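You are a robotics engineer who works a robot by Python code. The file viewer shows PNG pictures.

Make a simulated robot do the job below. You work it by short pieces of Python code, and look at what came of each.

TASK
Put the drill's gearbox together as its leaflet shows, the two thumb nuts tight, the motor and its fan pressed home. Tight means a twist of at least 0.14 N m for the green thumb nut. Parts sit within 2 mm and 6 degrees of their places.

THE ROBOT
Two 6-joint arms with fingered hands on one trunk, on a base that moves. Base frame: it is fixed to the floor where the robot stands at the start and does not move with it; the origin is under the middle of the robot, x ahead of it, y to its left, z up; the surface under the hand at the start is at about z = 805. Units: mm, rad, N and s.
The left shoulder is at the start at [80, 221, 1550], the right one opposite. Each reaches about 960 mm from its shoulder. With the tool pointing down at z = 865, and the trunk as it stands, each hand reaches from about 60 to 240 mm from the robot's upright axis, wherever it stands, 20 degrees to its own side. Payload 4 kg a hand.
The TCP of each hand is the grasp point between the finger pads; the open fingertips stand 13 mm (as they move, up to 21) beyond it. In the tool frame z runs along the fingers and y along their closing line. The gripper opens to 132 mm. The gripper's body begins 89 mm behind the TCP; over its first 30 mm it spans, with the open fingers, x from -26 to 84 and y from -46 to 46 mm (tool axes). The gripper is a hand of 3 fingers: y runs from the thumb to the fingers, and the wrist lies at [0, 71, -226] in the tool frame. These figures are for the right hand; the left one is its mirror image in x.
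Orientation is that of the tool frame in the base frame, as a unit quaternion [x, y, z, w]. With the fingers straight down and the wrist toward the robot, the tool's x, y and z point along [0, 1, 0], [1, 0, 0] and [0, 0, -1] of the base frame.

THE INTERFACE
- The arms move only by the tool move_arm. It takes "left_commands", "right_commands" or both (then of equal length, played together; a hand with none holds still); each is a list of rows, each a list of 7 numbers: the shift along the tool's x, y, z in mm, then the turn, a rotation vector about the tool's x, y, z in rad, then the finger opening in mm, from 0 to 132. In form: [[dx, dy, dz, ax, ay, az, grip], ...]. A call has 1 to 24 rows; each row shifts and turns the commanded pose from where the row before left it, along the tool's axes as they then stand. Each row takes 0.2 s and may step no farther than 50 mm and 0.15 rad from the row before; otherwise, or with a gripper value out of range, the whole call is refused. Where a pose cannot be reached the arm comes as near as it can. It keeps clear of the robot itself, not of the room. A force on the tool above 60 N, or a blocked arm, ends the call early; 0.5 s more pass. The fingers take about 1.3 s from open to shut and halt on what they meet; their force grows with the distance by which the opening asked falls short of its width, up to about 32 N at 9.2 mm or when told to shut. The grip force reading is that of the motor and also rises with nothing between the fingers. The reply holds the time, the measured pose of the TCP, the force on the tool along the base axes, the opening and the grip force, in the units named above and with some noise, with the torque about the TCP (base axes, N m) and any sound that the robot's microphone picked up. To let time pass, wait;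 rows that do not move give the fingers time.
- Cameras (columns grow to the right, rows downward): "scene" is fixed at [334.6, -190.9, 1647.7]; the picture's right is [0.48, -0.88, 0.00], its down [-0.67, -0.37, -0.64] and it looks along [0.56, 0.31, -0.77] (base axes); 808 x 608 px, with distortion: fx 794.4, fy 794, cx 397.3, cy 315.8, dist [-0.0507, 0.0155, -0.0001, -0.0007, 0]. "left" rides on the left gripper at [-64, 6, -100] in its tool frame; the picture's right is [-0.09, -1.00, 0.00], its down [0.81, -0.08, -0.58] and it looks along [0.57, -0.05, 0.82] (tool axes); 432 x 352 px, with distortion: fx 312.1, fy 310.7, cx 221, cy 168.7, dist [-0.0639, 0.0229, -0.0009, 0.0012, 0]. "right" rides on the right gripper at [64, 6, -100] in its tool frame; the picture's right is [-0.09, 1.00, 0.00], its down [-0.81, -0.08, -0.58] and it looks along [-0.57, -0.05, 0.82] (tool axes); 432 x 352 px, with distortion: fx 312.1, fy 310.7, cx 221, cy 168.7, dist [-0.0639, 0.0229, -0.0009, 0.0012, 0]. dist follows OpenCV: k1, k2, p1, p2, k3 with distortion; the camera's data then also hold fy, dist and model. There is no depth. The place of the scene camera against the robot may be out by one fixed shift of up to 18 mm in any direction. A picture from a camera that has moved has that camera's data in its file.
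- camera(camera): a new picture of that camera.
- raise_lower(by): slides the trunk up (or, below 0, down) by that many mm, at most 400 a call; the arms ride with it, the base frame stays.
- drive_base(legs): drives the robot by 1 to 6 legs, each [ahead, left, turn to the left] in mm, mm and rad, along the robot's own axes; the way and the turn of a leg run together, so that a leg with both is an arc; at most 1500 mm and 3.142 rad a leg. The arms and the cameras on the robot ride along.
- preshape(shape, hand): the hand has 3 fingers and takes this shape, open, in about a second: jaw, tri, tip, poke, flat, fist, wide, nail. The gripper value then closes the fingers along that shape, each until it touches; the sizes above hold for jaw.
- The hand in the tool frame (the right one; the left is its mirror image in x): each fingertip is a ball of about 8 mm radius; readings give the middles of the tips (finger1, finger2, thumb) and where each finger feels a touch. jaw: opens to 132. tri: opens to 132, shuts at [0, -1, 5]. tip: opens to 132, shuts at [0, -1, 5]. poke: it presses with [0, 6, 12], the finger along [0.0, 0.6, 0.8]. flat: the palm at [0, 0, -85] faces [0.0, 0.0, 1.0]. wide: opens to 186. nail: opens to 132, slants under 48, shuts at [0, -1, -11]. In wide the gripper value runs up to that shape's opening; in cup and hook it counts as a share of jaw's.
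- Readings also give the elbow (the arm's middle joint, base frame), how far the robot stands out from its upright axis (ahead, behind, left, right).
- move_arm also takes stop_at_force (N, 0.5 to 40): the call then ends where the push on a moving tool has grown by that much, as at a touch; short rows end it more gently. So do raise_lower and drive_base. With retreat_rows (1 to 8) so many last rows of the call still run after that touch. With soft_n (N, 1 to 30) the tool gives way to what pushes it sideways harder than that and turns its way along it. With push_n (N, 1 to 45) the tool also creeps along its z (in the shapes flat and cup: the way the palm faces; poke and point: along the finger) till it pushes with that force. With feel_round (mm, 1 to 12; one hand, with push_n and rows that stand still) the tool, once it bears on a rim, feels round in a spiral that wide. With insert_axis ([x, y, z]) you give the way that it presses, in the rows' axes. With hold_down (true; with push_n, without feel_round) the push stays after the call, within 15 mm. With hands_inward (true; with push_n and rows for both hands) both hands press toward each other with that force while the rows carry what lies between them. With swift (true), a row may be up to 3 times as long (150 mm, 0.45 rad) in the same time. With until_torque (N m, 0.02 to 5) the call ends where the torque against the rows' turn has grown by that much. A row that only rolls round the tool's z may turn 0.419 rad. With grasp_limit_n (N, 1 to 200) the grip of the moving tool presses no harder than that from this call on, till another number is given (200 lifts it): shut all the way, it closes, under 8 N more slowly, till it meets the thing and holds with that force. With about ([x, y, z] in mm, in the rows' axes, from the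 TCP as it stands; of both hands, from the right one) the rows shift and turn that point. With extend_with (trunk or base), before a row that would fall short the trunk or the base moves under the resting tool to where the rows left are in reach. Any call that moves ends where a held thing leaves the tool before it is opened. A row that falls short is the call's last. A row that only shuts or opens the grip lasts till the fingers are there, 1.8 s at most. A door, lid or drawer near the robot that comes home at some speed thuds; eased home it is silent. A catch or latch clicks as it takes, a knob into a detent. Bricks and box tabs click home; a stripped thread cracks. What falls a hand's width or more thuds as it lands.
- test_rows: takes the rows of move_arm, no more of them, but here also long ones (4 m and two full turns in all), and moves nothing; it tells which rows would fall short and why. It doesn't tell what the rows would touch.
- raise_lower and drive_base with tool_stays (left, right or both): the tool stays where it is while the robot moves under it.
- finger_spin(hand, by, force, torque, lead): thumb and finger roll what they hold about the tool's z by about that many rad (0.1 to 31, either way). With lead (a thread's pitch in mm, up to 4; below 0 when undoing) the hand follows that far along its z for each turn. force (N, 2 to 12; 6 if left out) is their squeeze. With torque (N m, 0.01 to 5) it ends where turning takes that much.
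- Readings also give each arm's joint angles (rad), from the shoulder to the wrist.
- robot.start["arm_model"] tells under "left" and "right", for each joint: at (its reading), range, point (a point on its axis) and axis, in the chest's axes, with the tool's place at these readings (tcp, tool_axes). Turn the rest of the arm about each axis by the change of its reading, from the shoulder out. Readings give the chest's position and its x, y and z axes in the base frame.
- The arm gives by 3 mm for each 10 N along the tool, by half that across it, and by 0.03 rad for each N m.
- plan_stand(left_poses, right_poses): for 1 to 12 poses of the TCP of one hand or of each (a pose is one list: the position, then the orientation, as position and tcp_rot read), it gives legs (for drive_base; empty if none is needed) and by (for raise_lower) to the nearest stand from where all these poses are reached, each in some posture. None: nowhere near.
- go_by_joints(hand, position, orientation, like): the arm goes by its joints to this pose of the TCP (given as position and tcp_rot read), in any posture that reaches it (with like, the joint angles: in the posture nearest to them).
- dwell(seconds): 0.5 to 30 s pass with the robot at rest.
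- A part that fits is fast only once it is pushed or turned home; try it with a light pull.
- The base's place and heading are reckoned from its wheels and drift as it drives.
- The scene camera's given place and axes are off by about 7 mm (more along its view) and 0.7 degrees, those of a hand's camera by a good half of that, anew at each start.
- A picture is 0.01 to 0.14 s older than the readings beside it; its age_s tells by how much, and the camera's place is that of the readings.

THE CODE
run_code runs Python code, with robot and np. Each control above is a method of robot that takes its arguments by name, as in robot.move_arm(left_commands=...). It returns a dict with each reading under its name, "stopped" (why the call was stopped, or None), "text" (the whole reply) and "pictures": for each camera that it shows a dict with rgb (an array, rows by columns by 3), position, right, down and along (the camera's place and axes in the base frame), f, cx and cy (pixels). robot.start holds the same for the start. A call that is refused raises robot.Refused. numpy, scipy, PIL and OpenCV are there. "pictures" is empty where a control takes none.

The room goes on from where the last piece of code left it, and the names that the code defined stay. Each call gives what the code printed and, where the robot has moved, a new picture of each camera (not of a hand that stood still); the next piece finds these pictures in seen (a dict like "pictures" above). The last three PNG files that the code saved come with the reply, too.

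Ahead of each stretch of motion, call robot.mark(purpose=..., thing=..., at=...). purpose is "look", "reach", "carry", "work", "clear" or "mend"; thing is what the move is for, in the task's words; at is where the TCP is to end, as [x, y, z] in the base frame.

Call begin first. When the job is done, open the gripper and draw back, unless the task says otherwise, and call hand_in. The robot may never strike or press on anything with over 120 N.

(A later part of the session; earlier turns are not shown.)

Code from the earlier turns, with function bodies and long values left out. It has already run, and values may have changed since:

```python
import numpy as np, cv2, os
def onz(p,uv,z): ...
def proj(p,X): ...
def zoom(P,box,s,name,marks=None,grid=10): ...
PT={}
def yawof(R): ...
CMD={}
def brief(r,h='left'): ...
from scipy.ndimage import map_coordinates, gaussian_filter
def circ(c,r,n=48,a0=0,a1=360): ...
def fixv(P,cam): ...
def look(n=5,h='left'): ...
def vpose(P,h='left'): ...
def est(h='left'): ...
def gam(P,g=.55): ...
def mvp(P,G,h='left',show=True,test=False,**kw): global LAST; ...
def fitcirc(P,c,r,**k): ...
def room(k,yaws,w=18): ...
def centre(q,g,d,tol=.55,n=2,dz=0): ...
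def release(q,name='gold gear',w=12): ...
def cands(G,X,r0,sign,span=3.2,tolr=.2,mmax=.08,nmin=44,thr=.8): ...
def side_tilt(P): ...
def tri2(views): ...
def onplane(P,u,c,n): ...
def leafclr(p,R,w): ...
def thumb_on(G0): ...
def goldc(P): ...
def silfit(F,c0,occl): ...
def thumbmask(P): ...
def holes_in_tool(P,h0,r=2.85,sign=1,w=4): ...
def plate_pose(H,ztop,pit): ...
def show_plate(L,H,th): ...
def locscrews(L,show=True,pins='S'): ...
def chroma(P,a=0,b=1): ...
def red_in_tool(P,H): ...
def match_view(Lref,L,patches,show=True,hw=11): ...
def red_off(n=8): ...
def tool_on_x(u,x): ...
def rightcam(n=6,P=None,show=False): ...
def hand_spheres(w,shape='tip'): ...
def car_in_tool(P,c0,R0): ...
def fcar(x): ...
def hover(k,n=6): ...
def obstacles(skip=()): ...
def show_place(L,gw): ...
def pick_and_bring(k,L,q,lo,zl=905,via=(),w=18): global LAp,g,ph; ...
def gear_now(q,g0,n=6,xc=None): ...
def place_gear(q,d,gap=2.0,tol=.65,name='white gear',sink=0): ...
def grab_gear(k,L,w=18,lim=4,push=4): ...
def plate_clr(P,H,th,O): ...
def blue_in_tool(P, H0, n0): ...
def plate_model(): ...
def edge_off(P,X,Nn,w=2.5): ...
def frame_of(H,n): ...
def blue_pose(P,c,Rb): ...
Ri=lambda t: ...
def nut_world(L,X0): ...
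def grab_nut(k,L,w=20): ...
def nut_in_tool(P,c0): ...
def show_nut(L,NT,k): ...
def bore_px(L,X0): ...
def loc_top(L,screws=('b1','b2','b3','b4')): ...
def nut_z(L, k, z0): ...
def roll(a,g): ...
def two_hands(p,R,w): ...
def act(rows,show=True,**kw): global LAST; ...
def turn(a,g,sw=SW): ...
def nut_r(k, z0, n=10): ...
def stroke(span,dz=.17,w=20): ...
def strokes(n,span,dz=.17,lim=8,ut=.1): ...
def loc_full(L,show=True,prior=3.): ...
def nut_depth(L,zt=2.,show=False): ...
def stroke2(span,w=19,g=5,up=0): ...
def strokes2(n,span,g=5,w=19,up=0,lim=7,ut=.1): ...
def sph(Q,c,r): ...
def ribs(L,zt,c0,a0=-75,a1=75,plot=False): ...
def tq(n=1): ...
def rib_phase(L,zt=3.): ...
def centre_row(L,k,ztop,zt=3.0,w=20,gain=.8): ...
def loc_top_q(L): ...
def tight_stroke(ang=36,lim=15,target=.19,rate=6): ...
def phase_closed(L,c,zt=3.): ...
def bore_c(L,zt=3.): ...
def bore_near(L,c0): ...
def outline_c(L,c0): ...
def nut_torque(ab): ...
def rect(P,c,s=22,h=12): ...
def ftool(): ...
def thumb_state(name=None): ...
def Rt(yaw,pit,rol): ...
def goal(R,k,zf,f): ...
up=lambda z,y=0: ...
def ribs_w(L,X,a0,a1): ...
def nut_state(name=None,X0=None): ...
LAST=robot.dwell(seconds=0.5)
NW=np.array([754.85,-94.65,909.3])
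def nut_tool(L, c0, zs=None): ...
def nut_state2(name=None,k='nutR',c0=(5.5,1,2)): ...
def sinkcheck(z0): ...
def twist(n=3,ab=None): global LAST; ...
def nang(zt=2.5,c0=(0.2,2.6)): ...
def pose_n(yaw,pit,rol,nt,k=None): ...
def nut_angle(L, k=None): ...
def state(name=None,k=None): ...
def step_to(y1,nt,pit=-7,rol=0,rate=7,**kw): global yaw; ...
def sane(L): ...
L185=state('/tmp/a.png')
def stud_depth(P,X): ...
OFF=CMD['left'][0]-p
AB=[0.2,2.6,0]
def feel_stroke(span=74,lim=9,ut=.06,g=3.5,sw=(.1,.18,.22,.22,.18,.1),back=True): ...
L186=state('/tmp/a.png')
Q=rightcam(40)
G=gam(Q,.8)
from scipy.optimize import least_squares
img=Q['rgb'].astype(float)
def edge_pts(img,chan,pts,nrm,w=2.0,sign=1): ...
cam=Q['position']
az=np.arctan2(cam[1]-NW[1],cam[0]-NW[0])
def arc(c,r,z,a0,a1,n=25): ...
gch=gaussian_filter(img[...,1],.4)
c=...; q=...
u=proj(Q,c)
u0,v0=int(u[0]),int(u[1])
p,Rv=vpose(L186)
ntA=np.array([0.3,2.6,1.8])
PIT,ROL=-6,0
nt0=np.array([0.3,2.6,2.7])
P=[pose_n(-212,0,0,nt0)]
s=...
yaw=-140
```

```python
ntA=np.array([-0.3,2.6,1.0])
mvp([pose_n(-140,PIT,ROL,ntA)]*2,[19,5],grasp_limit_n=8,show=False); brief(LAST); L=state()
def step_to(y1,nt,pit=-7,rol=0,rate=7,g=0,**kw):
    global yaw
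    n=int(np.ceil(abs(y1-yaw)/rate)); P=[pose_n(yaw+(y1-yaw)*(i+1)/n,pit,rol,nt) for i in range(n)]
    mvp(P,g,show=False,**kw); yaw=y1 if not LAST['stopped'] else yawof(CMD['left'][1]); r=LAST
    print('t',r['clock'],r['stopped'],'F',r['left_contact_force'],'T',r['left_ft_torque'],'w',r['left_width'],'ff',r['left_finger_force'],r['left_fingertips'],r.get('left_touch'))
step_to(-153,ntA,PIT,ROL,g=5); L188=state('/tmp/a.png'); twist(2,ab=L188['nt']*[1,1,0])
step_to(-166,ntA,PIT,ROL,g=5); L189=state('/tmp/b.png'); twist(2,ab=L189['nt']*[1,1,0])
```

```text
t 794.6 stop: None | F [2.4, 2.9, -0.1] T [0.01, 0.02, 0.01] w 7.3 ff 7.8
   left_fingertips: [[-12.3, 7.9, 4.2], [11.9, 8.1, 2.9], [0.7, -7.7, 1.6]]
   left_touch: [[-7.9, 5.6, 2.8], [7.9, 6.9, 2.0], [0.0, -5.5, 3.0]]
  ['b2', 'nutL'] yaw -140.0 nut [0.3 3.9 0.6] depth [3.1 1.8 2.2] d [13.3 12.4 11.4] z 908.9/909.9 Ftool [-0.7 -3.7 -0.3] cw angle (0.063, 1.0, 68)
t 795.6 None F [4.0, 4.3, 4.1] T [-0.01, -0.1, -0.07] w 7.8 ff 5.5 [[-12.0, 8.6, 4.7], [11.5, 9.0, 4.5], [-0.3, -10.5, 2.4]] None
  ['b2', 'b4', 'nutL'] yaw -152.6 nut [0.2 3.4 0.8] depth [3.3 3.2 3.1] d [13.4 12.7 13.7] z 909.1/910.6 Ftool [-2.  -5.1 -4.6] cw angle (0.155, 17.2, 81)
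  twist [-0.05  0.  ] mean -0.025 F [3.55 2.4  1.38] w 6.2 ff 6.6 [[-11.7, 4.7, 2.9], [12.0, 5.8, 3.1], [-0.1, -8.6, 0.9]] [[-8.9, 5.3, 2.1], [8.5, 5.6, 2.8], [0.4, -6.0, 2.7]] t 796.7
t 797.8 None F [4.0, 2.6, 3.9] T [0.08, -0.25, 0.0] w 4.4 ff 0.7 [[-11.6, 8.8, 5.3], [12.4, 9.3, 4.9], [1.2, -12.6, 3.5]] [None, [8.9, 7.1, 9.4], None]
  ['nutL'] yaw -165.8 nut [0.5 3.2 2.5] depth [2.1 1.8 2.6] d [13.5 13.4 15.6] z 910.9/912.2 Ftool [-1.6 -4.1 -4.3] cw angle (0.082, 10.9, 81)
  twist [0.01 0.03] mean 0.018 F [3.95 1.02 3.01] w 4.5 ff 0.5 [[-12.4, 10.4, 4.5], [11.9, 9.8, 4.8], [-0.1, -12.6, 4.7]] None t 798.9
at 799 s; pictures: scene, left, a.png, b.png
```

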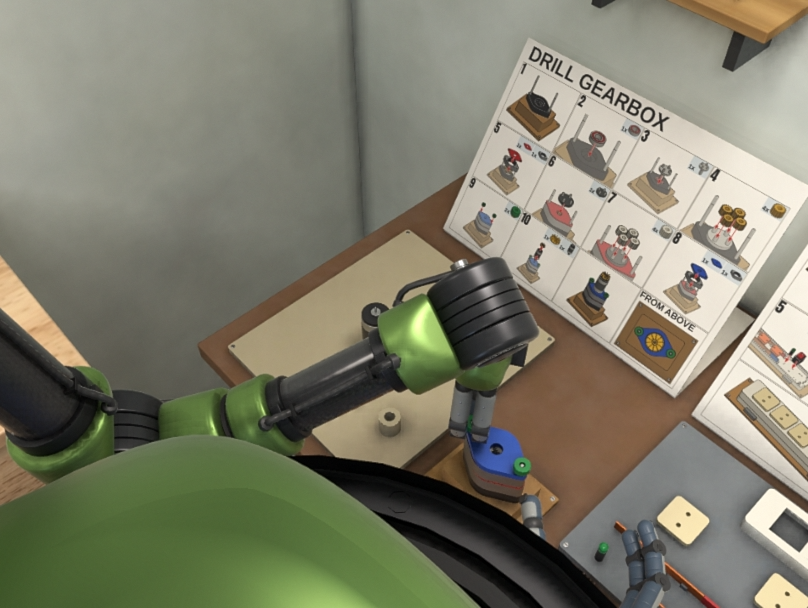

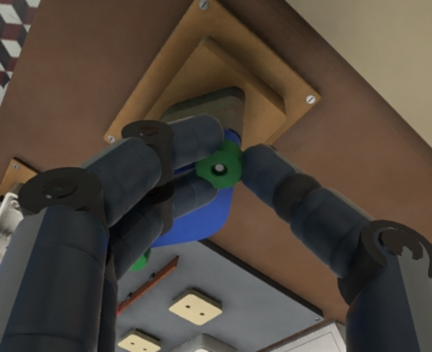

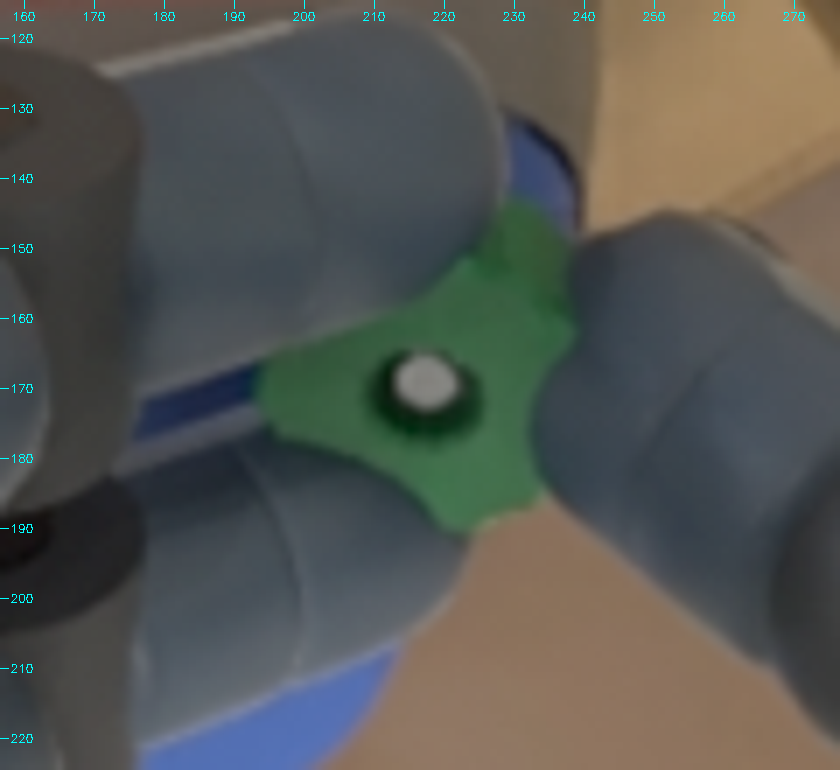

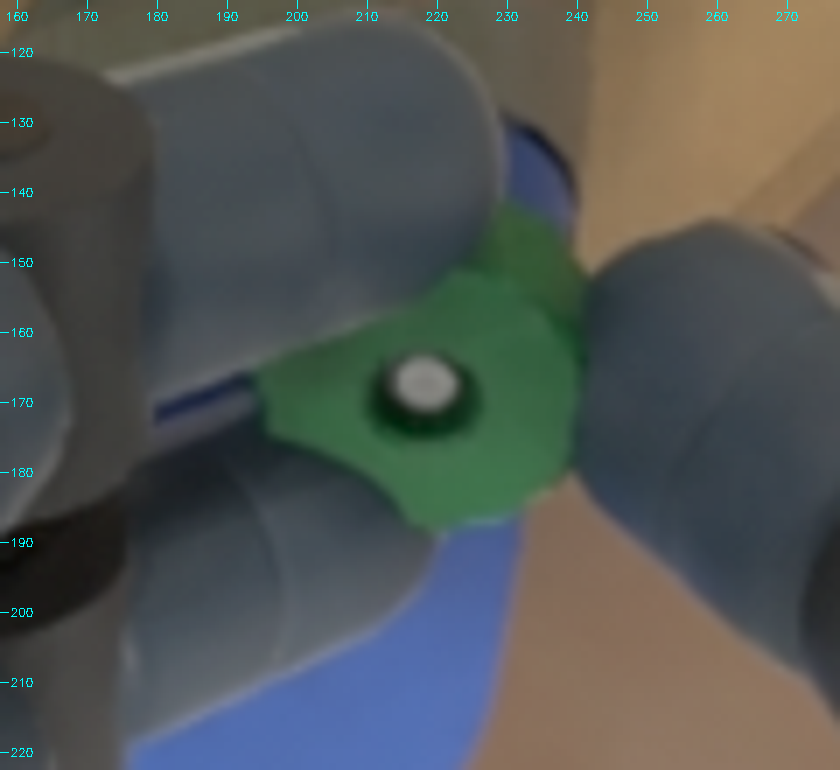

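```python
from PIL import Image
ims=[]
for i in range(6):
    LAST=r=robot.dwell(seconds=0.5); P=robot.camera(camera='left')['pictures']['left']; ims.append(P['rgb'][125:205,180:260])
    print(r['clock'],r['left_position'],'F',r['left_contact_force'],r['left_mean force'],'T',r['left_ft_torque'],'w',r['left_width'],'ff',r['left_finger_force'],r['left_fingertips'],r.get('left_touch'))
im=np.vstack([np.hstack(ims[:3]),np.hstack(ims[3:])]); Image.fromarray((255*(im/255.)**.7).astype(np.uint8)).resize((1200,800),Image.BICUBIC).save('/tmp/a.png')
print(r['text'])
```

```text
799.4 [782.4, -26.7, 912.2] F [5.0, 1.0, 4.5] [4.07, 0.35, 3.14] T [0.02, -0.17, 0.05] w 4.5 ff 0.8 [[-12.4, 10.4, 4.5], [11.9, 9.8, 4.8], [-0.1, -12.6, 4.7]] None
799.9 [782.4, -26.7, 912.2] F [4.1, 1.1, 4.1] [3.72, 1.12, 3.11] T [0.05, -0.18, 0.03] w 4.5 ff 0.5 [[-12.4, 10.4, 4.5], [11.9, 9.8, 4.8], [-0.1, -12.6, 4.7]] None
800.4 [782.4, -26.7, 912.2] F [3.3, 1.4, 2.1] [3.67, 0.64, 3.2] T [-0.01, 0.05, 0.02] w 4.5 ff 0.0 [[-12.4, 10.4, 4.5], [11.9, 9.8, 4.8], [-0.1, -12.6, 4.7]] None
800.9 [782.4, -26.7, 912.2] F [4.0, 0.4, 1.9] [3.88, 0.54, 2.89] T [0.03, -0.05, 0.01] w 4.5 ff 0.7 [[-12.4, 10.4, 4.5], [11.9, 9.8, 4.8], [-0.1, -12.6, 4.7]] None
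801.4 [782.4, -26.7, 912.2] F [3.6, 0.2, 4.0] [3.76, 0.98, 3.28] T [0.04, -0.19, 0.02] w 4.5 ff 0.0 [[-12.4, 10.4, 4.5], [11.9, 9.8, 4.8], [-0.1, -12.6, 4.7]] None
801.9 [782.4, -26.7, 912.2] F [4.4, 0.7, 4.8] [4.14, 0.82, 2.93] T [0.04, -0.21, 0.01] w 4.5 ff 0.3 [[-12.4, 10.4, 4.5], [11.9, 9.8, 4.8], [-0.1, -12.6, 4.7]] None
clock: 801.9
left_position: [782.4, -26.7, 912.2]
left_tcp_rot: [0.788, -0.614, -0.034, 0.038]
left_contact_force: [4.4, 0.7, 4.8]
left_mean force: [4.14, 0.82, 2.93]
left_ft_torque: [0.04, -0.21, 0.01]
left_width: 4.5
left_finger_force: 0.3
left_shape: tip
left_fingertips: [[-12.4, 10.4, 4.5], [11.9, 9.8, 4.8], [-0.1, -12.6, 4.7]]
left_joint angles: [-0.541, 0.119, 0.0, 1.894, -0.525, -1.689, -2.211]
left_elbow: [514.8, 204.2, 1031.1]
right_position: [696.9, -179.6, 961.2]
right_tcp_rot: [0.714, 0.001, 0.623, -0.32]
right_contact_force: [-0.5, -0.3, -0.3]
right_mean force: [-0.3, -0.2, -0.14]
right_ft_torque: [0.0, -0.02, -0.02]
right_width: 106.4
right_finger_force: 0.1
right_shape: jaw
right_fingertips: [[11.5, 59.4, 4.6], [-11.6, 60.0, 4.4], [-0.9, -61.8, 4.2]]
right_joint angles: [0.459, -0.286, 0.0, 1.689, 1.812, -1.901, 0.298]
right_elbow: [280.1, -114.0, 1029.0]
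trunk travel left (down, up): [-652.0, 188.0]
robot x, y, heading: [322.8, 73.7, -0.292]
stands out: [531.0, 290.0, 319.0, 392.0]
chest position: [323.1, 73.2, 1401.3]
chest axes: [[0.9571, -0.2897, -0.0017], [0.2897, 0.9571, 0.0003], [0.0015, -0.0007, 1.0]]
at 802 s; pictures: scene, a.png
```

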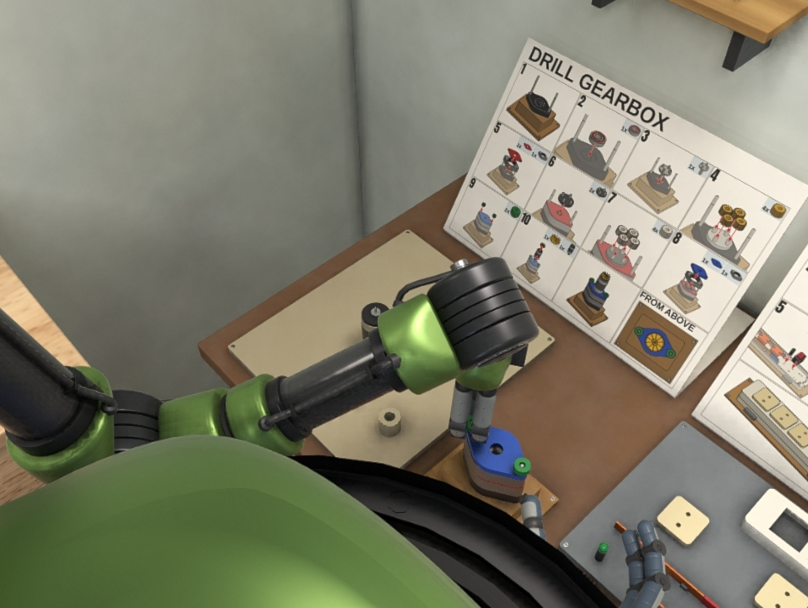

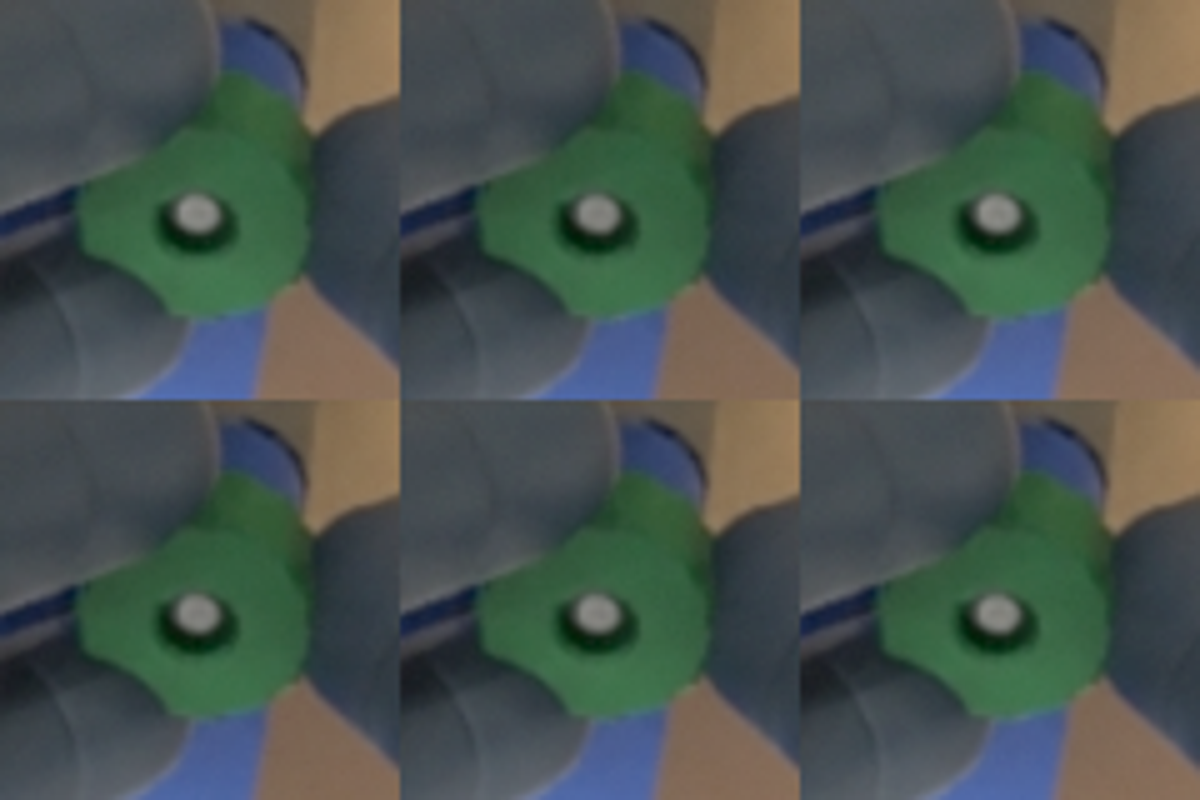

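```python
def stud_depth2(P,X):
    F=fixv(P,'left'); im=F['rgb'].astype(float); u=proj(F,X); yy,xx=np.mgrid[:im.shape[0],:im.shape[1]]
    red=gaussian_filter(im[...,0],1.0); m=(xx-u[0])**2+(yy-u[1])**2<9**2; i=np.argmax(np.where(m,red,0)); us=np.array([xx.ravel()[i],yy.ravel()[i]],float)
    S=onz(F,us,X[2]-1.5); R=dict(F,rgb=np.repeat(im[...,:1],3,2))
    S,rs,ms,es=fitcirc(R,S,1.5,w=2,sign=-1,thr=1.5,it=4); us=proj(F,S)
    # far half of the bore, radius fixed
    cam=F['position']; az=np.arctan2(S[1]-cam[1],S[0]-cam[0]); c=np.r_[S[:2],X[2]]; g=gaussian_filter(im[...,1],.4); r0=3.05
    for it in range(4):
        A=az+np.radians(np.arange(-95,96,5)); rs_=np.arange(2.2,4.3,.02); y=[]
        for a in A:
            uv=proj(F,np.c_[c[0]+rs_*np.cos(a),c[1]+rs_*np.sin(a),np.full(len(rs_),c[2])]); v=map_coordinates(g,[uv[:,1],uv[:,0]],order=3); y.append(rs_[np.argmax(np.gradient(v))])
        q=least_squares(lambda q:np.cos(A)*q[0]+np.sin(A)*q[1]+r0-np.array(y),[0,0.],loss='soft_l1',f_scale=.08).x; c[:2]+=q
    s=least_squares(lambda z:proj(F,c-[0,0,z[0]])-us,[1.5]); return 'depth %.2f res %.2f studr %.2f'%(s.x[0],np.abs(s.fun).max(),rs)
for i in (131,136,139,142,145,148,155,156,158,159,160,161,164,167):
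    try: print(i,'R',stud_depth2(globals()['L%d'%i],NW))
    except Exception as e: print(i,e)
for i in (173,174,175,176,177,178,179,180,181,185,186,187,188,189):
    try: print(i,'L',stud_depth2(globals()['L%d'%i],np.r_[PT['nutL'][:2],909.2]))
    except Exception as e: print(i,e)
```

```text
131 R depth 2.13 res 0.11 studr 1.53
136 R depth 1.27 res 0.95 studr 1.54
139 R depth 2.20 res 0.04 studr 1.58
142 R depth 1.52 res 0.16 studr 1.58
145 R depth 2.08 res 0.00 studr 1.53
148 R depth 1.06 res 0.42 studr 1.54
155 R depth 0.99 res 0.74 studr 1.53
156 R depth 2.12 res 0.01 studr 1.54
158 R depth 1.95 res 0.48 studr 1.56
159 R depth 1.04 res 0.43 studr 1.55
160 R depth 1.47 res 0.39 studr 1.53
161 R depth 1.40 res 0.76 studr 1.51
164 R depth 2.06 res 0.12 studr 1.51
167 R depth 1.67 res 0.48 studr 1.55
173 L depth 3.77 res 0.26 studr 1.00
174 L depth 2.41 res 0.48 studr 1.38
175 L depth 2.24 res 0.11 studr 1.43
176 L depth 2.82 res 0.77 studr 1.52
177 L depth 2.22 res 0.50 studr 1.58
178 L depth 2.30 res 0.50 studr 1.61
179 L depth 2.22 res 0.30 studr 1.60
180 L depth 1.26 res 0.44 studr 1.55
181 L depth 1.05 res 0.51 studr 1.56
185 L depth 1.57 res 0.04 studr 1.56
186 L depth 0.93 res 0.70 studr 1.57
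187 L depth 1.83 res 0.66 studr 1.57
188 L depth 0.96 res 0.35 studr 1.57
189 L depth 0.98 res 0.08 studr 1.58
at 802 s; pictures: none, as the robot has not moved
```

```python
def stud_depth3(P,X,H=9.):
    F=fixv(P,'left'); im=F['rgb'].astype(float); u=proj(F,X); yy,xx=np.mgrid[:im.shape[0],:im.shape[1]]
    red=gaussian_filter(im[...,0],1.0); m=(xx-u[0])**2+(yy-u[1])**2<9**2; i=np.argmax(np.where(m,red,0)); us=np.array([xx.ravel()[i],yy.ravel()[i]],float)
    S=onz(F,us,X[2]-1.5); R=dict(F,rgb=np.repeat(im[...,:1],3,2))
    S,rs,ms,es=fitcirc(R,S,1.5,w=2,sign=-1,thr=1.5,it=4); us=proj(F,S)
    cam=F['position']; az=np.arctan2(S[1]-cam[1],S[0]-cam[0]); c=np.r_[S[:2],X[2]]; lin=im; gr=gaussian_filter((lin[...,1]-(lin[...,0]+lin[...,2])/2),.5); r=8.7
    for it in range(4):
        M=[];y=[]; rs_=np.arange(7.2,10.3,.05)
        for a0,z in [(a,0) for a in np.arange(-85,86,2)]+[(a,H) for a in np.arange(110,251,2)]:
            a=az+np.radians(a0); uv=proj(F,np.c_[c[0]+rs_*np.cos(a),c[1]+rs_*np.sin(a),np.full(len(rs_),c[2]-z)]); v=map_coordinates(gr,[uv[:,1],uv[:,0]],order=3); lo,hi=v[-6:].mean(),v[:6].mean()
            if hi-lo>12: M.append([np.cos(a),np.sin(a),1,np.cos(14*a),np.sin(14*a)]); y.append(rs_[0]+.05*np.clip((v-lo)/(hi-lo),0,1).sum())
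        M=np.array(M); s=least_squares(lambda q:M@q-np.array(y),[0,0.,8.7,0,0],loss='soft_l1',f_scale=.08); q=s.x; c[:2]+=q[:2]
    s2=least_squares(lambda z:proj(F,c-[0,0,z[0]])-us,[1.5]); ang=(-np.degrees(np.arctan2(q[4],q[3]))/14)%(360/14)
    return 'depth %.2f res %.2f r %.2f n %d mad %.2f cw %.1f amp %.2f'%(s2.x[0],np.abs(s2.fun).max(),q[2],len(y),np.median(np.abs(s.fun)),ang,np.hypot(q[3],q[4]))
for i in (124,125,126,127,128,129,130,131,132,133,134,135,136,139,140,141,142,143,144,145,146,147,148,151,152,153,155,156,158,159,160,161,164,165,167):
    try: print(i,'R',stud_depth3(globals()['L%d'%i],NW))
    except Exception as e: print(i,e)
for i in (173,174,175,176,177,178,179,180,181,185,186,187,188,189):
    try: print(i,'L',stud_depth3(globals()['L%d'%i],np.r_[PT['nutL'][:2],909.2]))
    except Exception as e: print(i,e)
```

```text
124 R depth 2.06 res 0.03 r 8.87 n 155 mad 0.04 cw 16.2 amp 0.11
125 R depth 2.01 res 0.41 r 8.63 n 88 mad 0.17 cw 19.3 amp 0.04
126 R depth 2.01 res 0.27 r 8.77 n 116 mad 0.04 cw 5.8 amp 0.11
127 R depth 1.70 res 0.21 r 8.73 n 119 mad 0.06 cw 16.9 amp 0.10
128 R depth 1.27 res 0.03 r 8.68 n 85 mad 0.06 cw 19.0 amp 0.12
129 R depth 1.12 res 0.66 r 9.00 n 27 mad 0.03 cw 20.7 amp 0.20
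130 R depth 1.54 res 0.10 r 8.78 n 138 mad 0.06 cw 17.7 amp 0.10
131 R depth 1.53 res 0.13 r 8.72 n 149 mad 0.04 cw 17.0 amp 0.10
132 R depth 1.33 res 0.11 r 8.69 n 80 mad 0.06 cw 18.7 amp 0.08
133 R depth 1.29 res 0.22 r 8.69 n 74 mad 0.05 cw 18.7 amp 0.09
134 R depth 1.05 res 0.26 r 8.71 n 71 mad 0.07 cw 7.1 amp 0.03
135 R depth 0.91 res 0.03 r 8.77 n 42 mad 0.04 cw 11.6 amp 0.09
136 R depth 1.36 res 0.09 r 8.73 n 157 mad 0.06 cw 7.8 amp 0.10
139 R depth 1.67 res 0.03 r 8.75 n 157 mad 0.04 cw 6.8 amp 0.12
140 R depth 1.50 res 0.01 r 8.82 n 148 mad 0.04 cw 7.2 amp 0.11
141 R depth 1.27 res 0.11 r 8.66 n 142 mad 0.06 cw 20.8 amp 0.09
142 R depth 1.49 res 0.27 r 8.76 n 134 mad 0.03 cw 23.1 amp 0.11
143 R depth 1.59 res 0.28 r 8.75 n 142 mad 0.07 cw 23.3 amp 0.09
144 R depth 1.25 res 0.08 r 8.67 n 141 mad 0.08 cw 24.9 amp 0.06
145 R depth 1.52 res 0.04 r 8.73 n 157 mad 0.05 cw 23.8 amp 0.11
146 R depth 1.17 res 0.01 r 8.67 n 115 mad 0.05 cw 25.2 amp 0.14
147 R depth 1.18 res 0.10 r 8.69 n 87 mad 0.07 cw 3.7 amp 0.11
148 R depth 1.58 res 0.16 r 8.74 n 157 mad 0.03 cw 4.4 amp 0.09
151 R depth 1.50 res 0.08 r 8.80 n 157 mad 0.07 cw 4.7 amp 0.09
152 R depth 1.27 res 0.01 r 8.67 n 157 mad 0.03 cw 5.4 amp 0.09
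153 R depth 1.41 res 0.30 r 8.58 n 143 mad 0.05 cw 4.9 amp 0.08
155 R depth 1.52 res 0.10 r 8.82 n 157 mad 0.05 cw 5.4 amp 0.08
156 R depth 1.40 res 0.25 r 8.67 n 157 mad 0.04 cw 4.6 amp 0.11
158 R depth 1.53 res 0.10 r 8.81 n 157 mad 0.04 cw 14.3 amp 0.10
159 R depth 1.52 res 0.08 r 8.86 n 157 mad 0.03 cw 15.4 amp 0.10
160 R depth 1.53 res 0.02 r 8.84 n 157 mad 0.06 cw 11.1 amp 0.09
161 R depth 1.49 res 0.07 r 8.79 n 148 mad 0.04 cw 10.5 amp 0.11
164 R depth 1.58 res 0.14 r 8.72 n 157 mad 0.05 cw 15.8 amp 0.11
165 R depth 1.53 res 0.05 r 8.42 n 157 mad 0.04 cw 16.3 amp 0.10
167 R depth 1.60 res 0.09 r 8.85 n 140 mad 0.04 cw 1.5 amp 0.10
173 L depth 3.06 res 0.04 r 9.02 n 126 mad 0.06 cw 20.7 amp 0.10
174 L depth 2.54 res 0.42 r 8.88 n 125 mad 0.06 cw 24.4 amp 0.10
175 L depth 2.54 res 0.08 r 8.78 n 115 mad 0.07 cw 21.5 amp 0.10
176 L depth 2.57 res 0.54 r 8.71 n 110 mad 0.08 cw 0.7 amp 0.08
177 L depth 1.65 res 0.17 r 8.69 n 88 mad 0.03 cw 16.5 amp 0.12
178 L depth 1.69 res 0.22 r 8.70 n 88 mad 0.04 cw 16.0 amp 0.12
179 L depth 1.70 res 0.26 r 8.64 n 88 mad 0.04 cw 16.2 amp 0.12
180 L depth 1.78 res 0.04 r 8.70 n 157 mad 0.07 cw 14.7 amp 0.11
181 L depth 1.65 res 0.14 r 8.75 n 157 mad 0.04 cw 14.9 amp 0.11
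185 L depth 1.81 res 0.18 r 8.69 n 157 mad 0.07 cw 0.9 amp 0.10
186 L depth 1.33 res 0.16 r 8.77 n 69 mad 0.07 cw 11.0 amp 0.10
187 L depth 1.63 res 0.09 r 8.74 n 157 mad 0.07 cw 13.5 amp 0.10
188 L depth 1.83 res 0.43 r 8.67 n 75 mad 0.15 cw 13.0 amp 0.23
189 L depth 1.70 res 0.19 r 8.70 n 92 mad 0.06 cw 12.2 amp 0.09
at 802 s; pictures: none, as the robot has not moved
```

```python
Q=rightcam(20); u=proj(Q,PT['nutL']); u0,v0=int(u[0]),int(u[1]); L=look(6); L['dv']=L189['dv']; p,Rv=vpose(L); tw=p+L189['tips']@Rv.T; print(tw)
zoom(gam(Q,.8),(u0-35,v0-35,u0+35,v0+30),14,'/tmp/a.png',grid=5,marks=[proj(Q,tw),proj(Q,circ(PT['nutL'],8.7,32)),proj(Q,circ(PT['nutL']-[0,0,9],8.7,32))])
S=robot.camera(camera='scene')['pictures']['scene']; zoom(gam(S,.8),(430,380,560,510),7,'/tmp/b.png',grid=10)
```

```text
[[768.76 -16.9  906.6 ]
 [774.19 -40.29 906.88]
 [792.71 -24.05 906.13]]
at 802 s; pictures: a.png, b.png
```

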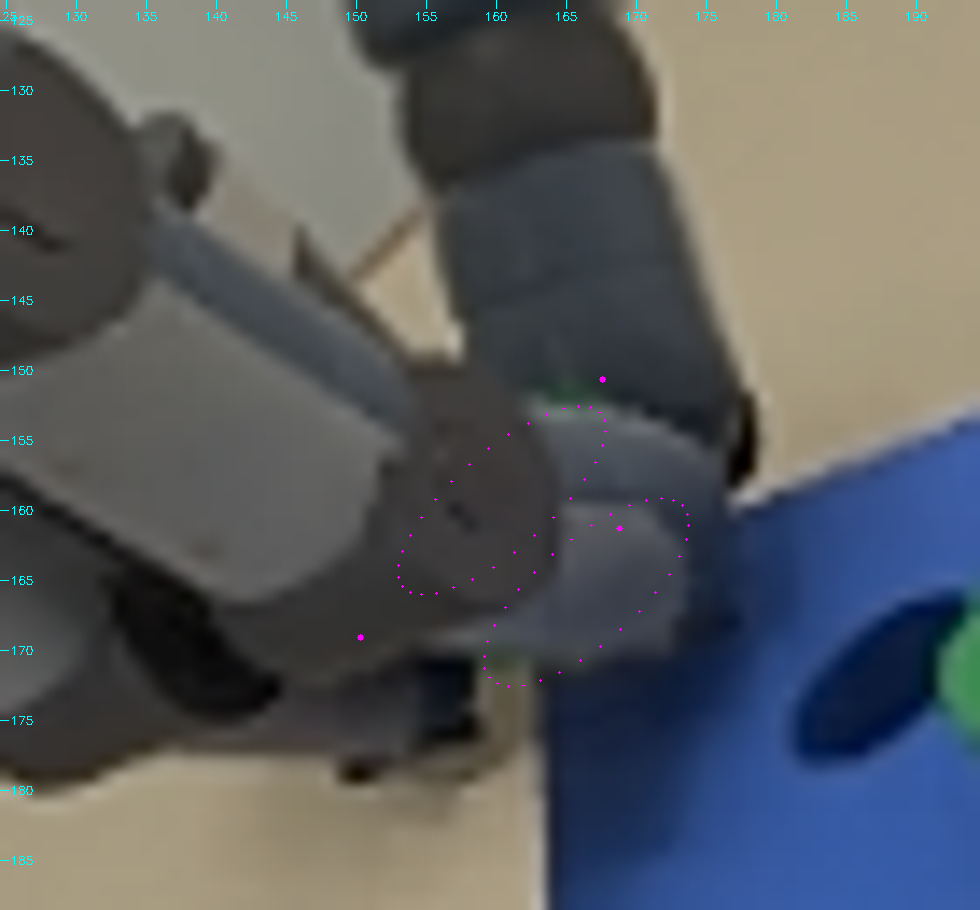

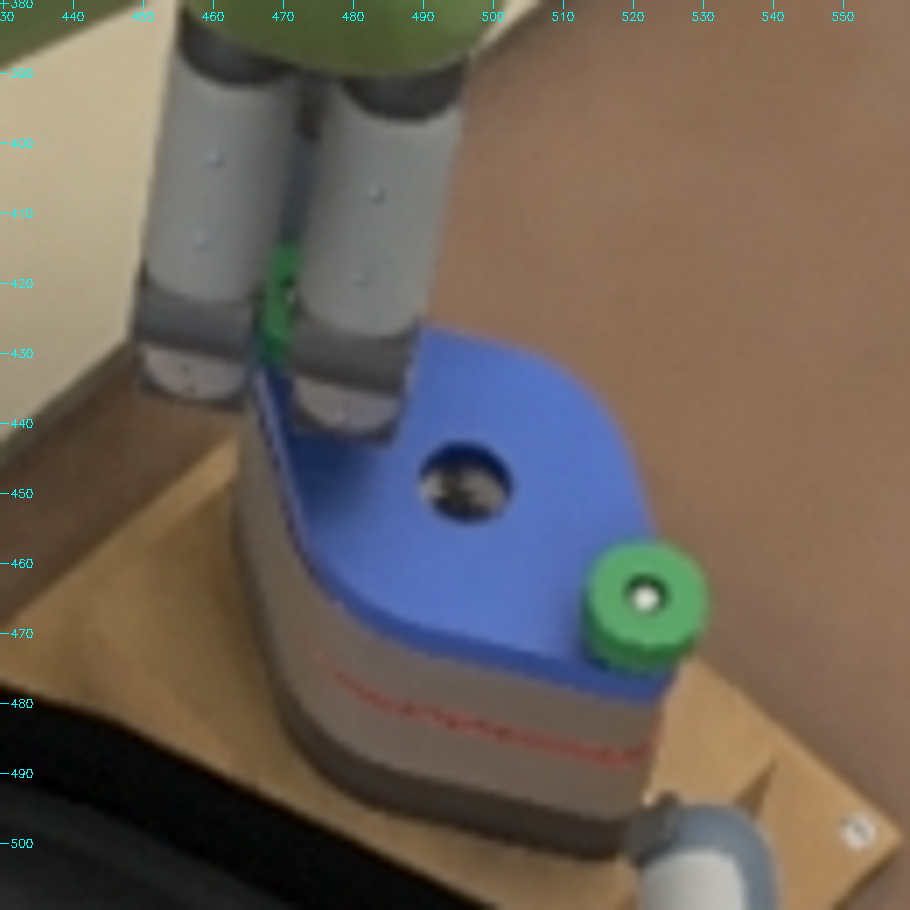

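```python
ntA=np.array([0.3,2.6,3.7]); PIT,ROL=-5,2
P=[pose_n(-166,-6,0,[0,2.6,3.7])]+[pose_n(-166+22*s,-6+s,2*s,ntA) for s in (.15,.45,.75,1)]
mvp(P+[P[-1]],19,grasp_limit_n=9,show=False); brief(LAST); yaw=-144; L190=state(); print(stud_depth3(L190,np.r_[PT['nutL'][:2],909.2]))
mvp([P[-1]],0,grasp_limit_n=9,show=False); brief(LAST); L191=state('/tmp/a.png')
```

```text
t 803.5 stop: None | F [-0.1, -0.3, 0.1] T [0.0, 0.01, -0.01] w 18.6 ff 0.1
   left_fingertips: [[-11.0, 17.5, 5.0], [11.1, 17.5, 4.8], [0.1, -17.9, 3.3]]
  ['b2', 'nutL'] yaw -143.8 nut [0.4 2.7 2.6] depth [1.6 0.6 2.5] d [18.7 18.4 20.5] z 911.0/911.7 Ftool [ 0.2  0.3 -0.1] cw angle (0.085, 11.5, 94)
depth 1.67 res 0.01 r 8.61 n 149 mad 0.05 cw 11.8 amp 0.09
t 804.7 stop: None | F [1.0, 0.9, -0.4] T [0.03, 0.0, 0.0] w 11.1 ff 8.6
   left_mean force: [-0.12, 0.44, 0.19]
   left_fingertips: [[-12.3, 11.6, 5.2], [11.2, 12.4, 4.3], [0.1, -12.3, 3.5]]
   left_touch: [[-6.5, 7.6, 3.7], [7.1, 8.6, 4.4], [2.1, -6.1, 3.0]]
  ['b2', 'b4', 'nutL'] yaw -143.8 nut [1.6 3.3 3.2] depth [1.8 0.  1.7] d [16.2 13.3 15.6] z 911.5/912.8 Ftool [-0.1 -1.4  0.3] cw angle (0.086, 12.3, 94)
at 805 s; pictures: scene, left, a.png
```

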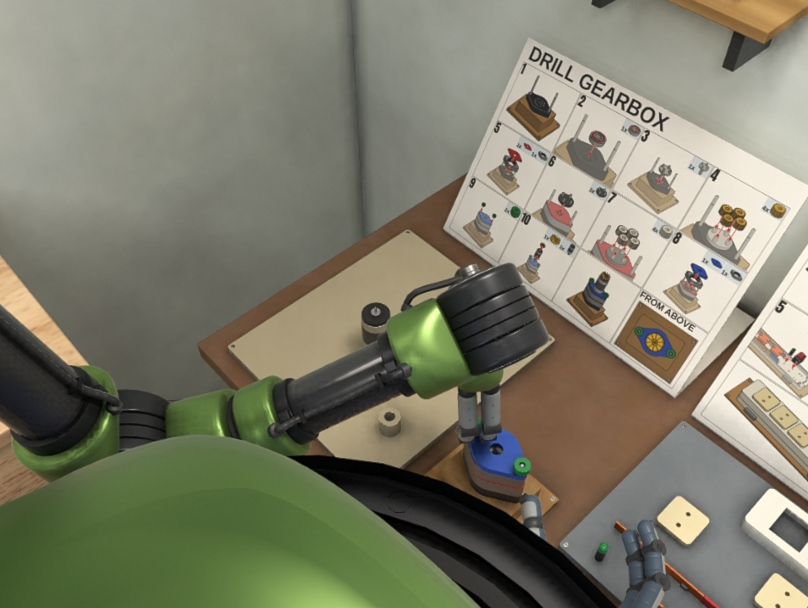

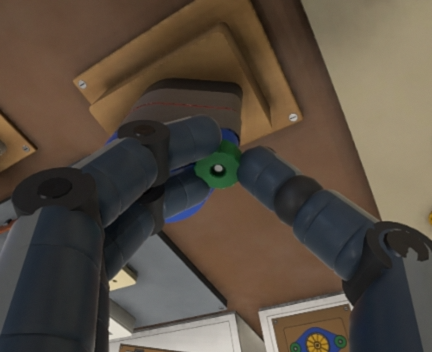

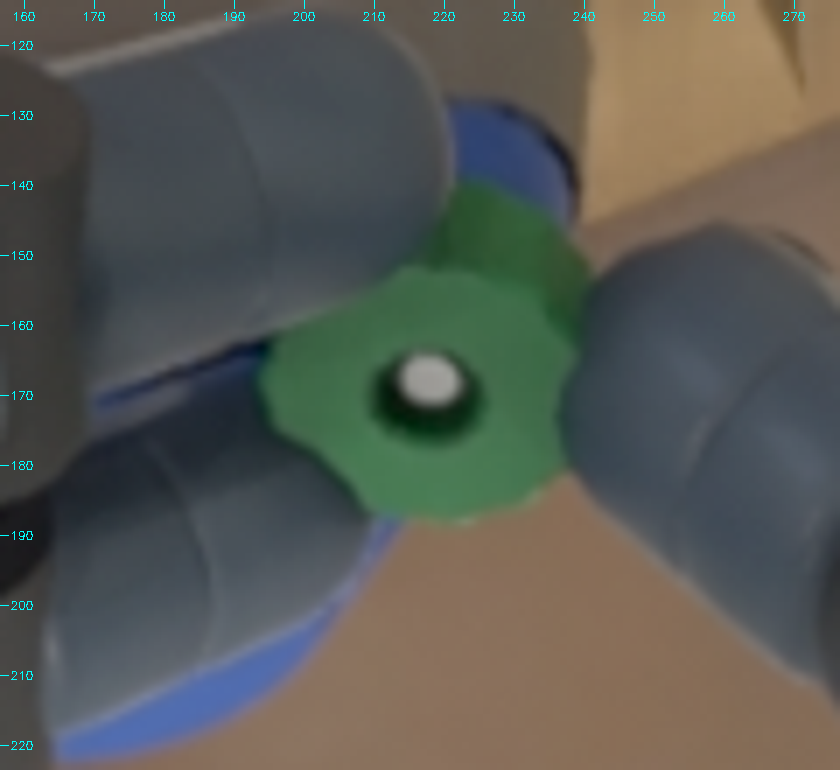

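```python
step_to(-162,ntA,PIT,ROL,rate=6,g=0,grasp_limit_n=13); L192=L=state('/tmp/a.png'); print(stud_depth3(L,np.r_[PT['nutL'][:2],909.2])); twist(3,ab=L['nt']*[1,1,0])
```

```text
t 805.9 None F [3.2, -0.1, -0.2] T [0.04, -0.01, 0.12] w 9.7 ff 12.6 [[-12.3, 11.6, 5.2], [12.5, 12.5, 3.8], [0.1, -12.3, 3.5]] [[-7.6, 6.6, 4.4], [7.3, 9.1, 3.7], [-0.2, -5.9, 4.2]]
  ['b2', 'nutL'] yaw -161.4 nut [0.7 3.1 2.7] depth [2.2 0.  2.1] d [15.6 15.1 15.3] z 911.1/912.4 Ftool [ 1.1 -3.  -0. ] cw angle (0.115, 22.6, 94)
depth 1.58 res 0.23 r 8.62 n 111 mad 0.06 cw 22.6 amp 0.12
  twist [0.09 0.06 0.07] mean 0.075 F [ 3.23  0.38 -0.23] w 9.7 ff 13.3 [[-12.3, 11.6, 5.2], [12.5, 12.5, 3.8], [0.1, -12.3, 3.5]] [[-7.4, 7.2, 3.5], [7.1, 9.3, 4.1], [0.0, -6.0, 4.3]] t 807.4
at 807 s; pictures: scene, left, a.png
```

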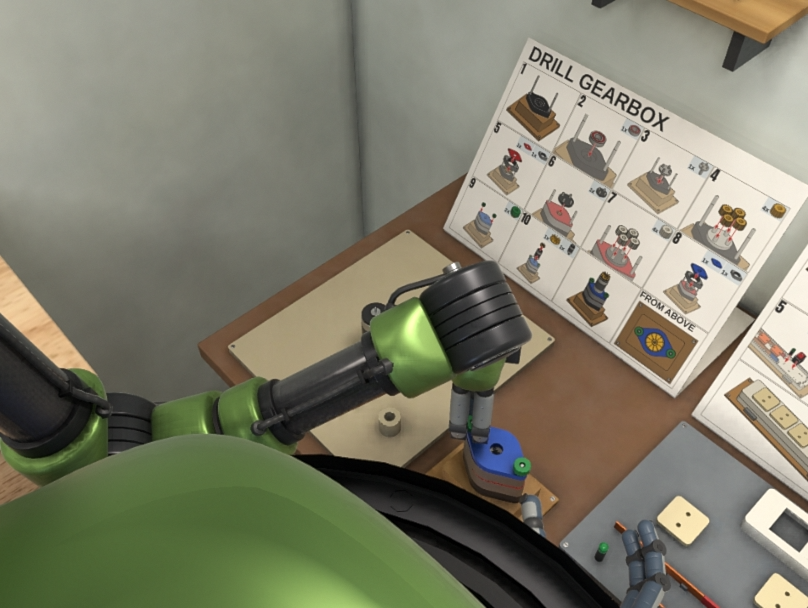

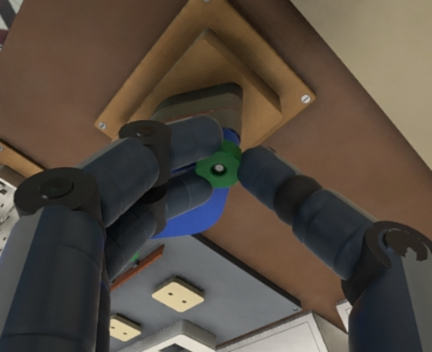

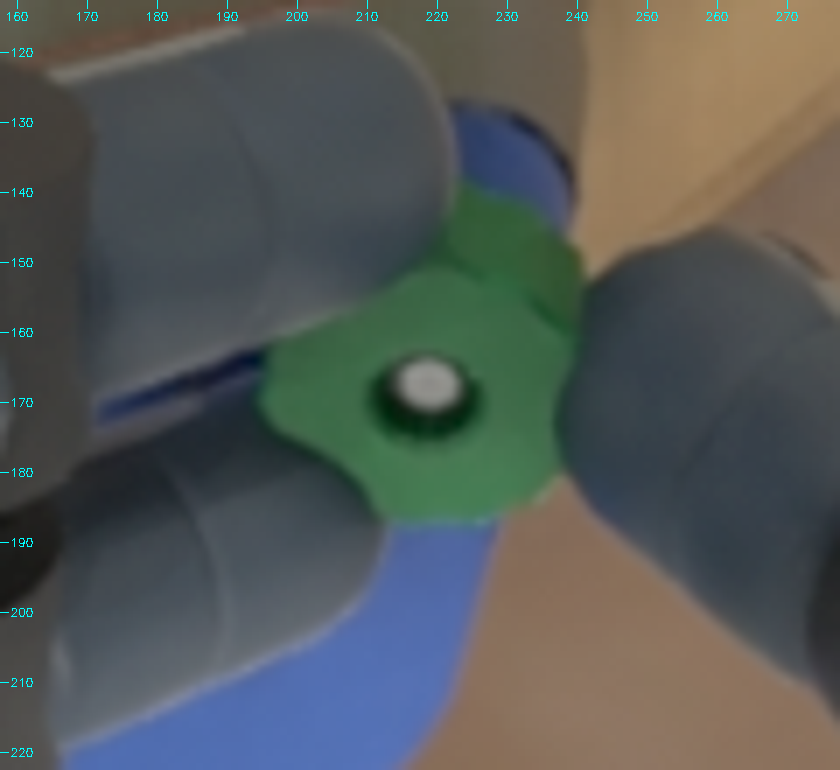

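```python
step_to(-174,ntA,PIT,ROL,rate=4,g=0,grasp_limit_n=18); L193=L=state('/tmp/a.png'); print(stud_depth3(L,np.r_[PT['nutL'][:2],909.2])); twist(3,ab=L['nt']*[1,1,0])
```

```text
t 808.4 None F [4.4, -1.8, 0.1] T [-0.01, -0.05, 0.12] w 9.4 ff 18.0 [[-12.3, 11.6, 5.2], [12.6, 11.3, 3.7], [0.1, -12.3, 3.5]] [[-7.8, 6.9, 5.4], [7.0, 9.4, 3.7], [-1.1, -6.2, 3.2]]
  ['b2', 'nutL'] yaw -173.6 nut [0.4 3.  3. ] depth [ 1.9 -0.3  1.8] d [15.3 14.8 15.3] z 911.4/913.0 Ftool [ 2.3 -4.2 -0.4] cw angle (0.087, 4.4, 94)
depth 1.59 res 0.20 r 8.65 n 101 mad 0.05 cw 3.9 amp 0.12
  twist [0.08 0.1  0.07] mean 0.083 F [ 3.54 -2.59  0.09] w 9.4 ff 18.0 [[-12.3, 11.6, 5.2], [12.6, 11.3, 3.7], [0.1, -12.3, 3.5]] [[-7.2, 6.6, 5.5], [7.0, 8.8, 3.4], [-0.6, -6.3, 4.7]] t 809.9
at 810 s; pictures: scene, left, a.png
```

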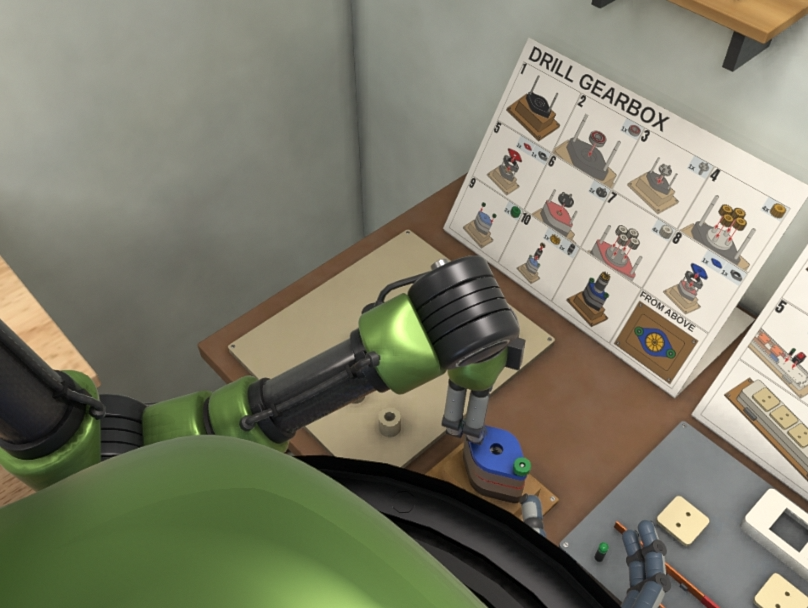

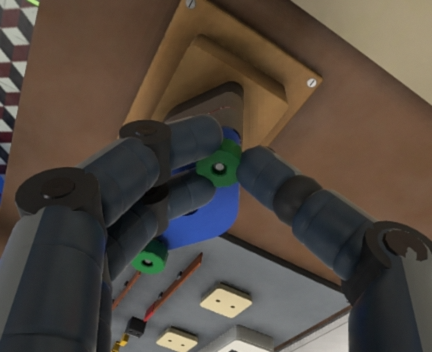

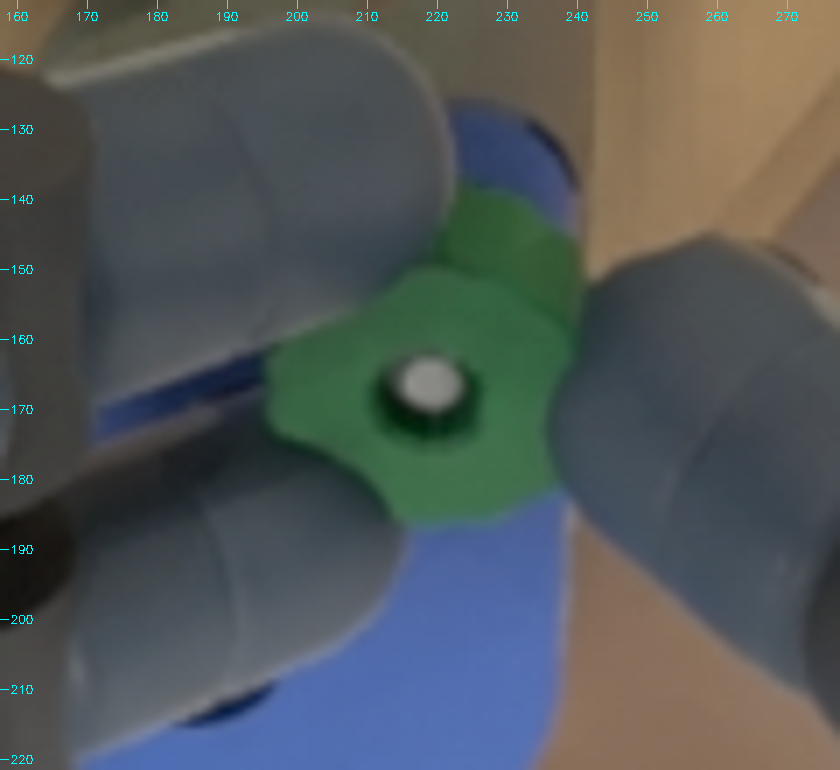

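```python
step_to(-192,ntA,PIT,ROL,rate=4.5,g=0,grasp_limit_n=24,until_torque=.11); L194=L=state('/tmp/a.png'); print(stud_depth3(L,np.r_[PT['nutL'][:2],909.2])); twist(3,ab=L['nt']*[1,1,0])
```

```text
t 811.4 None F [4.0, -2.7, -0.2] T [0.04, -0.02, 0.12] w 10.1 ff 23.8 [[-11.6, 10.3, 4.8], [11.8, 10.1, 3.8], [0.1, -12.3, 3.5]] [[-7.7, 7.2, 4.4], [6.1, 8.4, 3.5], [-1.3, -6.1, 2.8]]
  ['b1', 'b2', 'nutL'] yaw -191.7 nut [0.6 2.8 2.9] depth [ 1.6 -0.1  1.9] d [14.3 13.4 15. ] z 911.3/911.6 Ftool [ 1.8 -4.5 -0.1] cw angle (0.08, 20.2, 94)
depth 1.54 res 0.41 r 8.66 n 92 mad 0.06 cw 20.8 amp 0.10
  twist [0.11 0.1  0.09] mean 0.104 F [ 3.56 -2.06  0.33] w 10.1 ff 23.9 [[-11.6, 10.3, 4.8], [11.8, 10.1, 3.8], [0.1, -12.3, 3.5]] [[-8.7, 7.1, 5.3], [6.7, 7.6, 4.8], [-1.5, -6.5, 3.1]] t 812.9
at 813 s; pictures: scene, left, a.png
```

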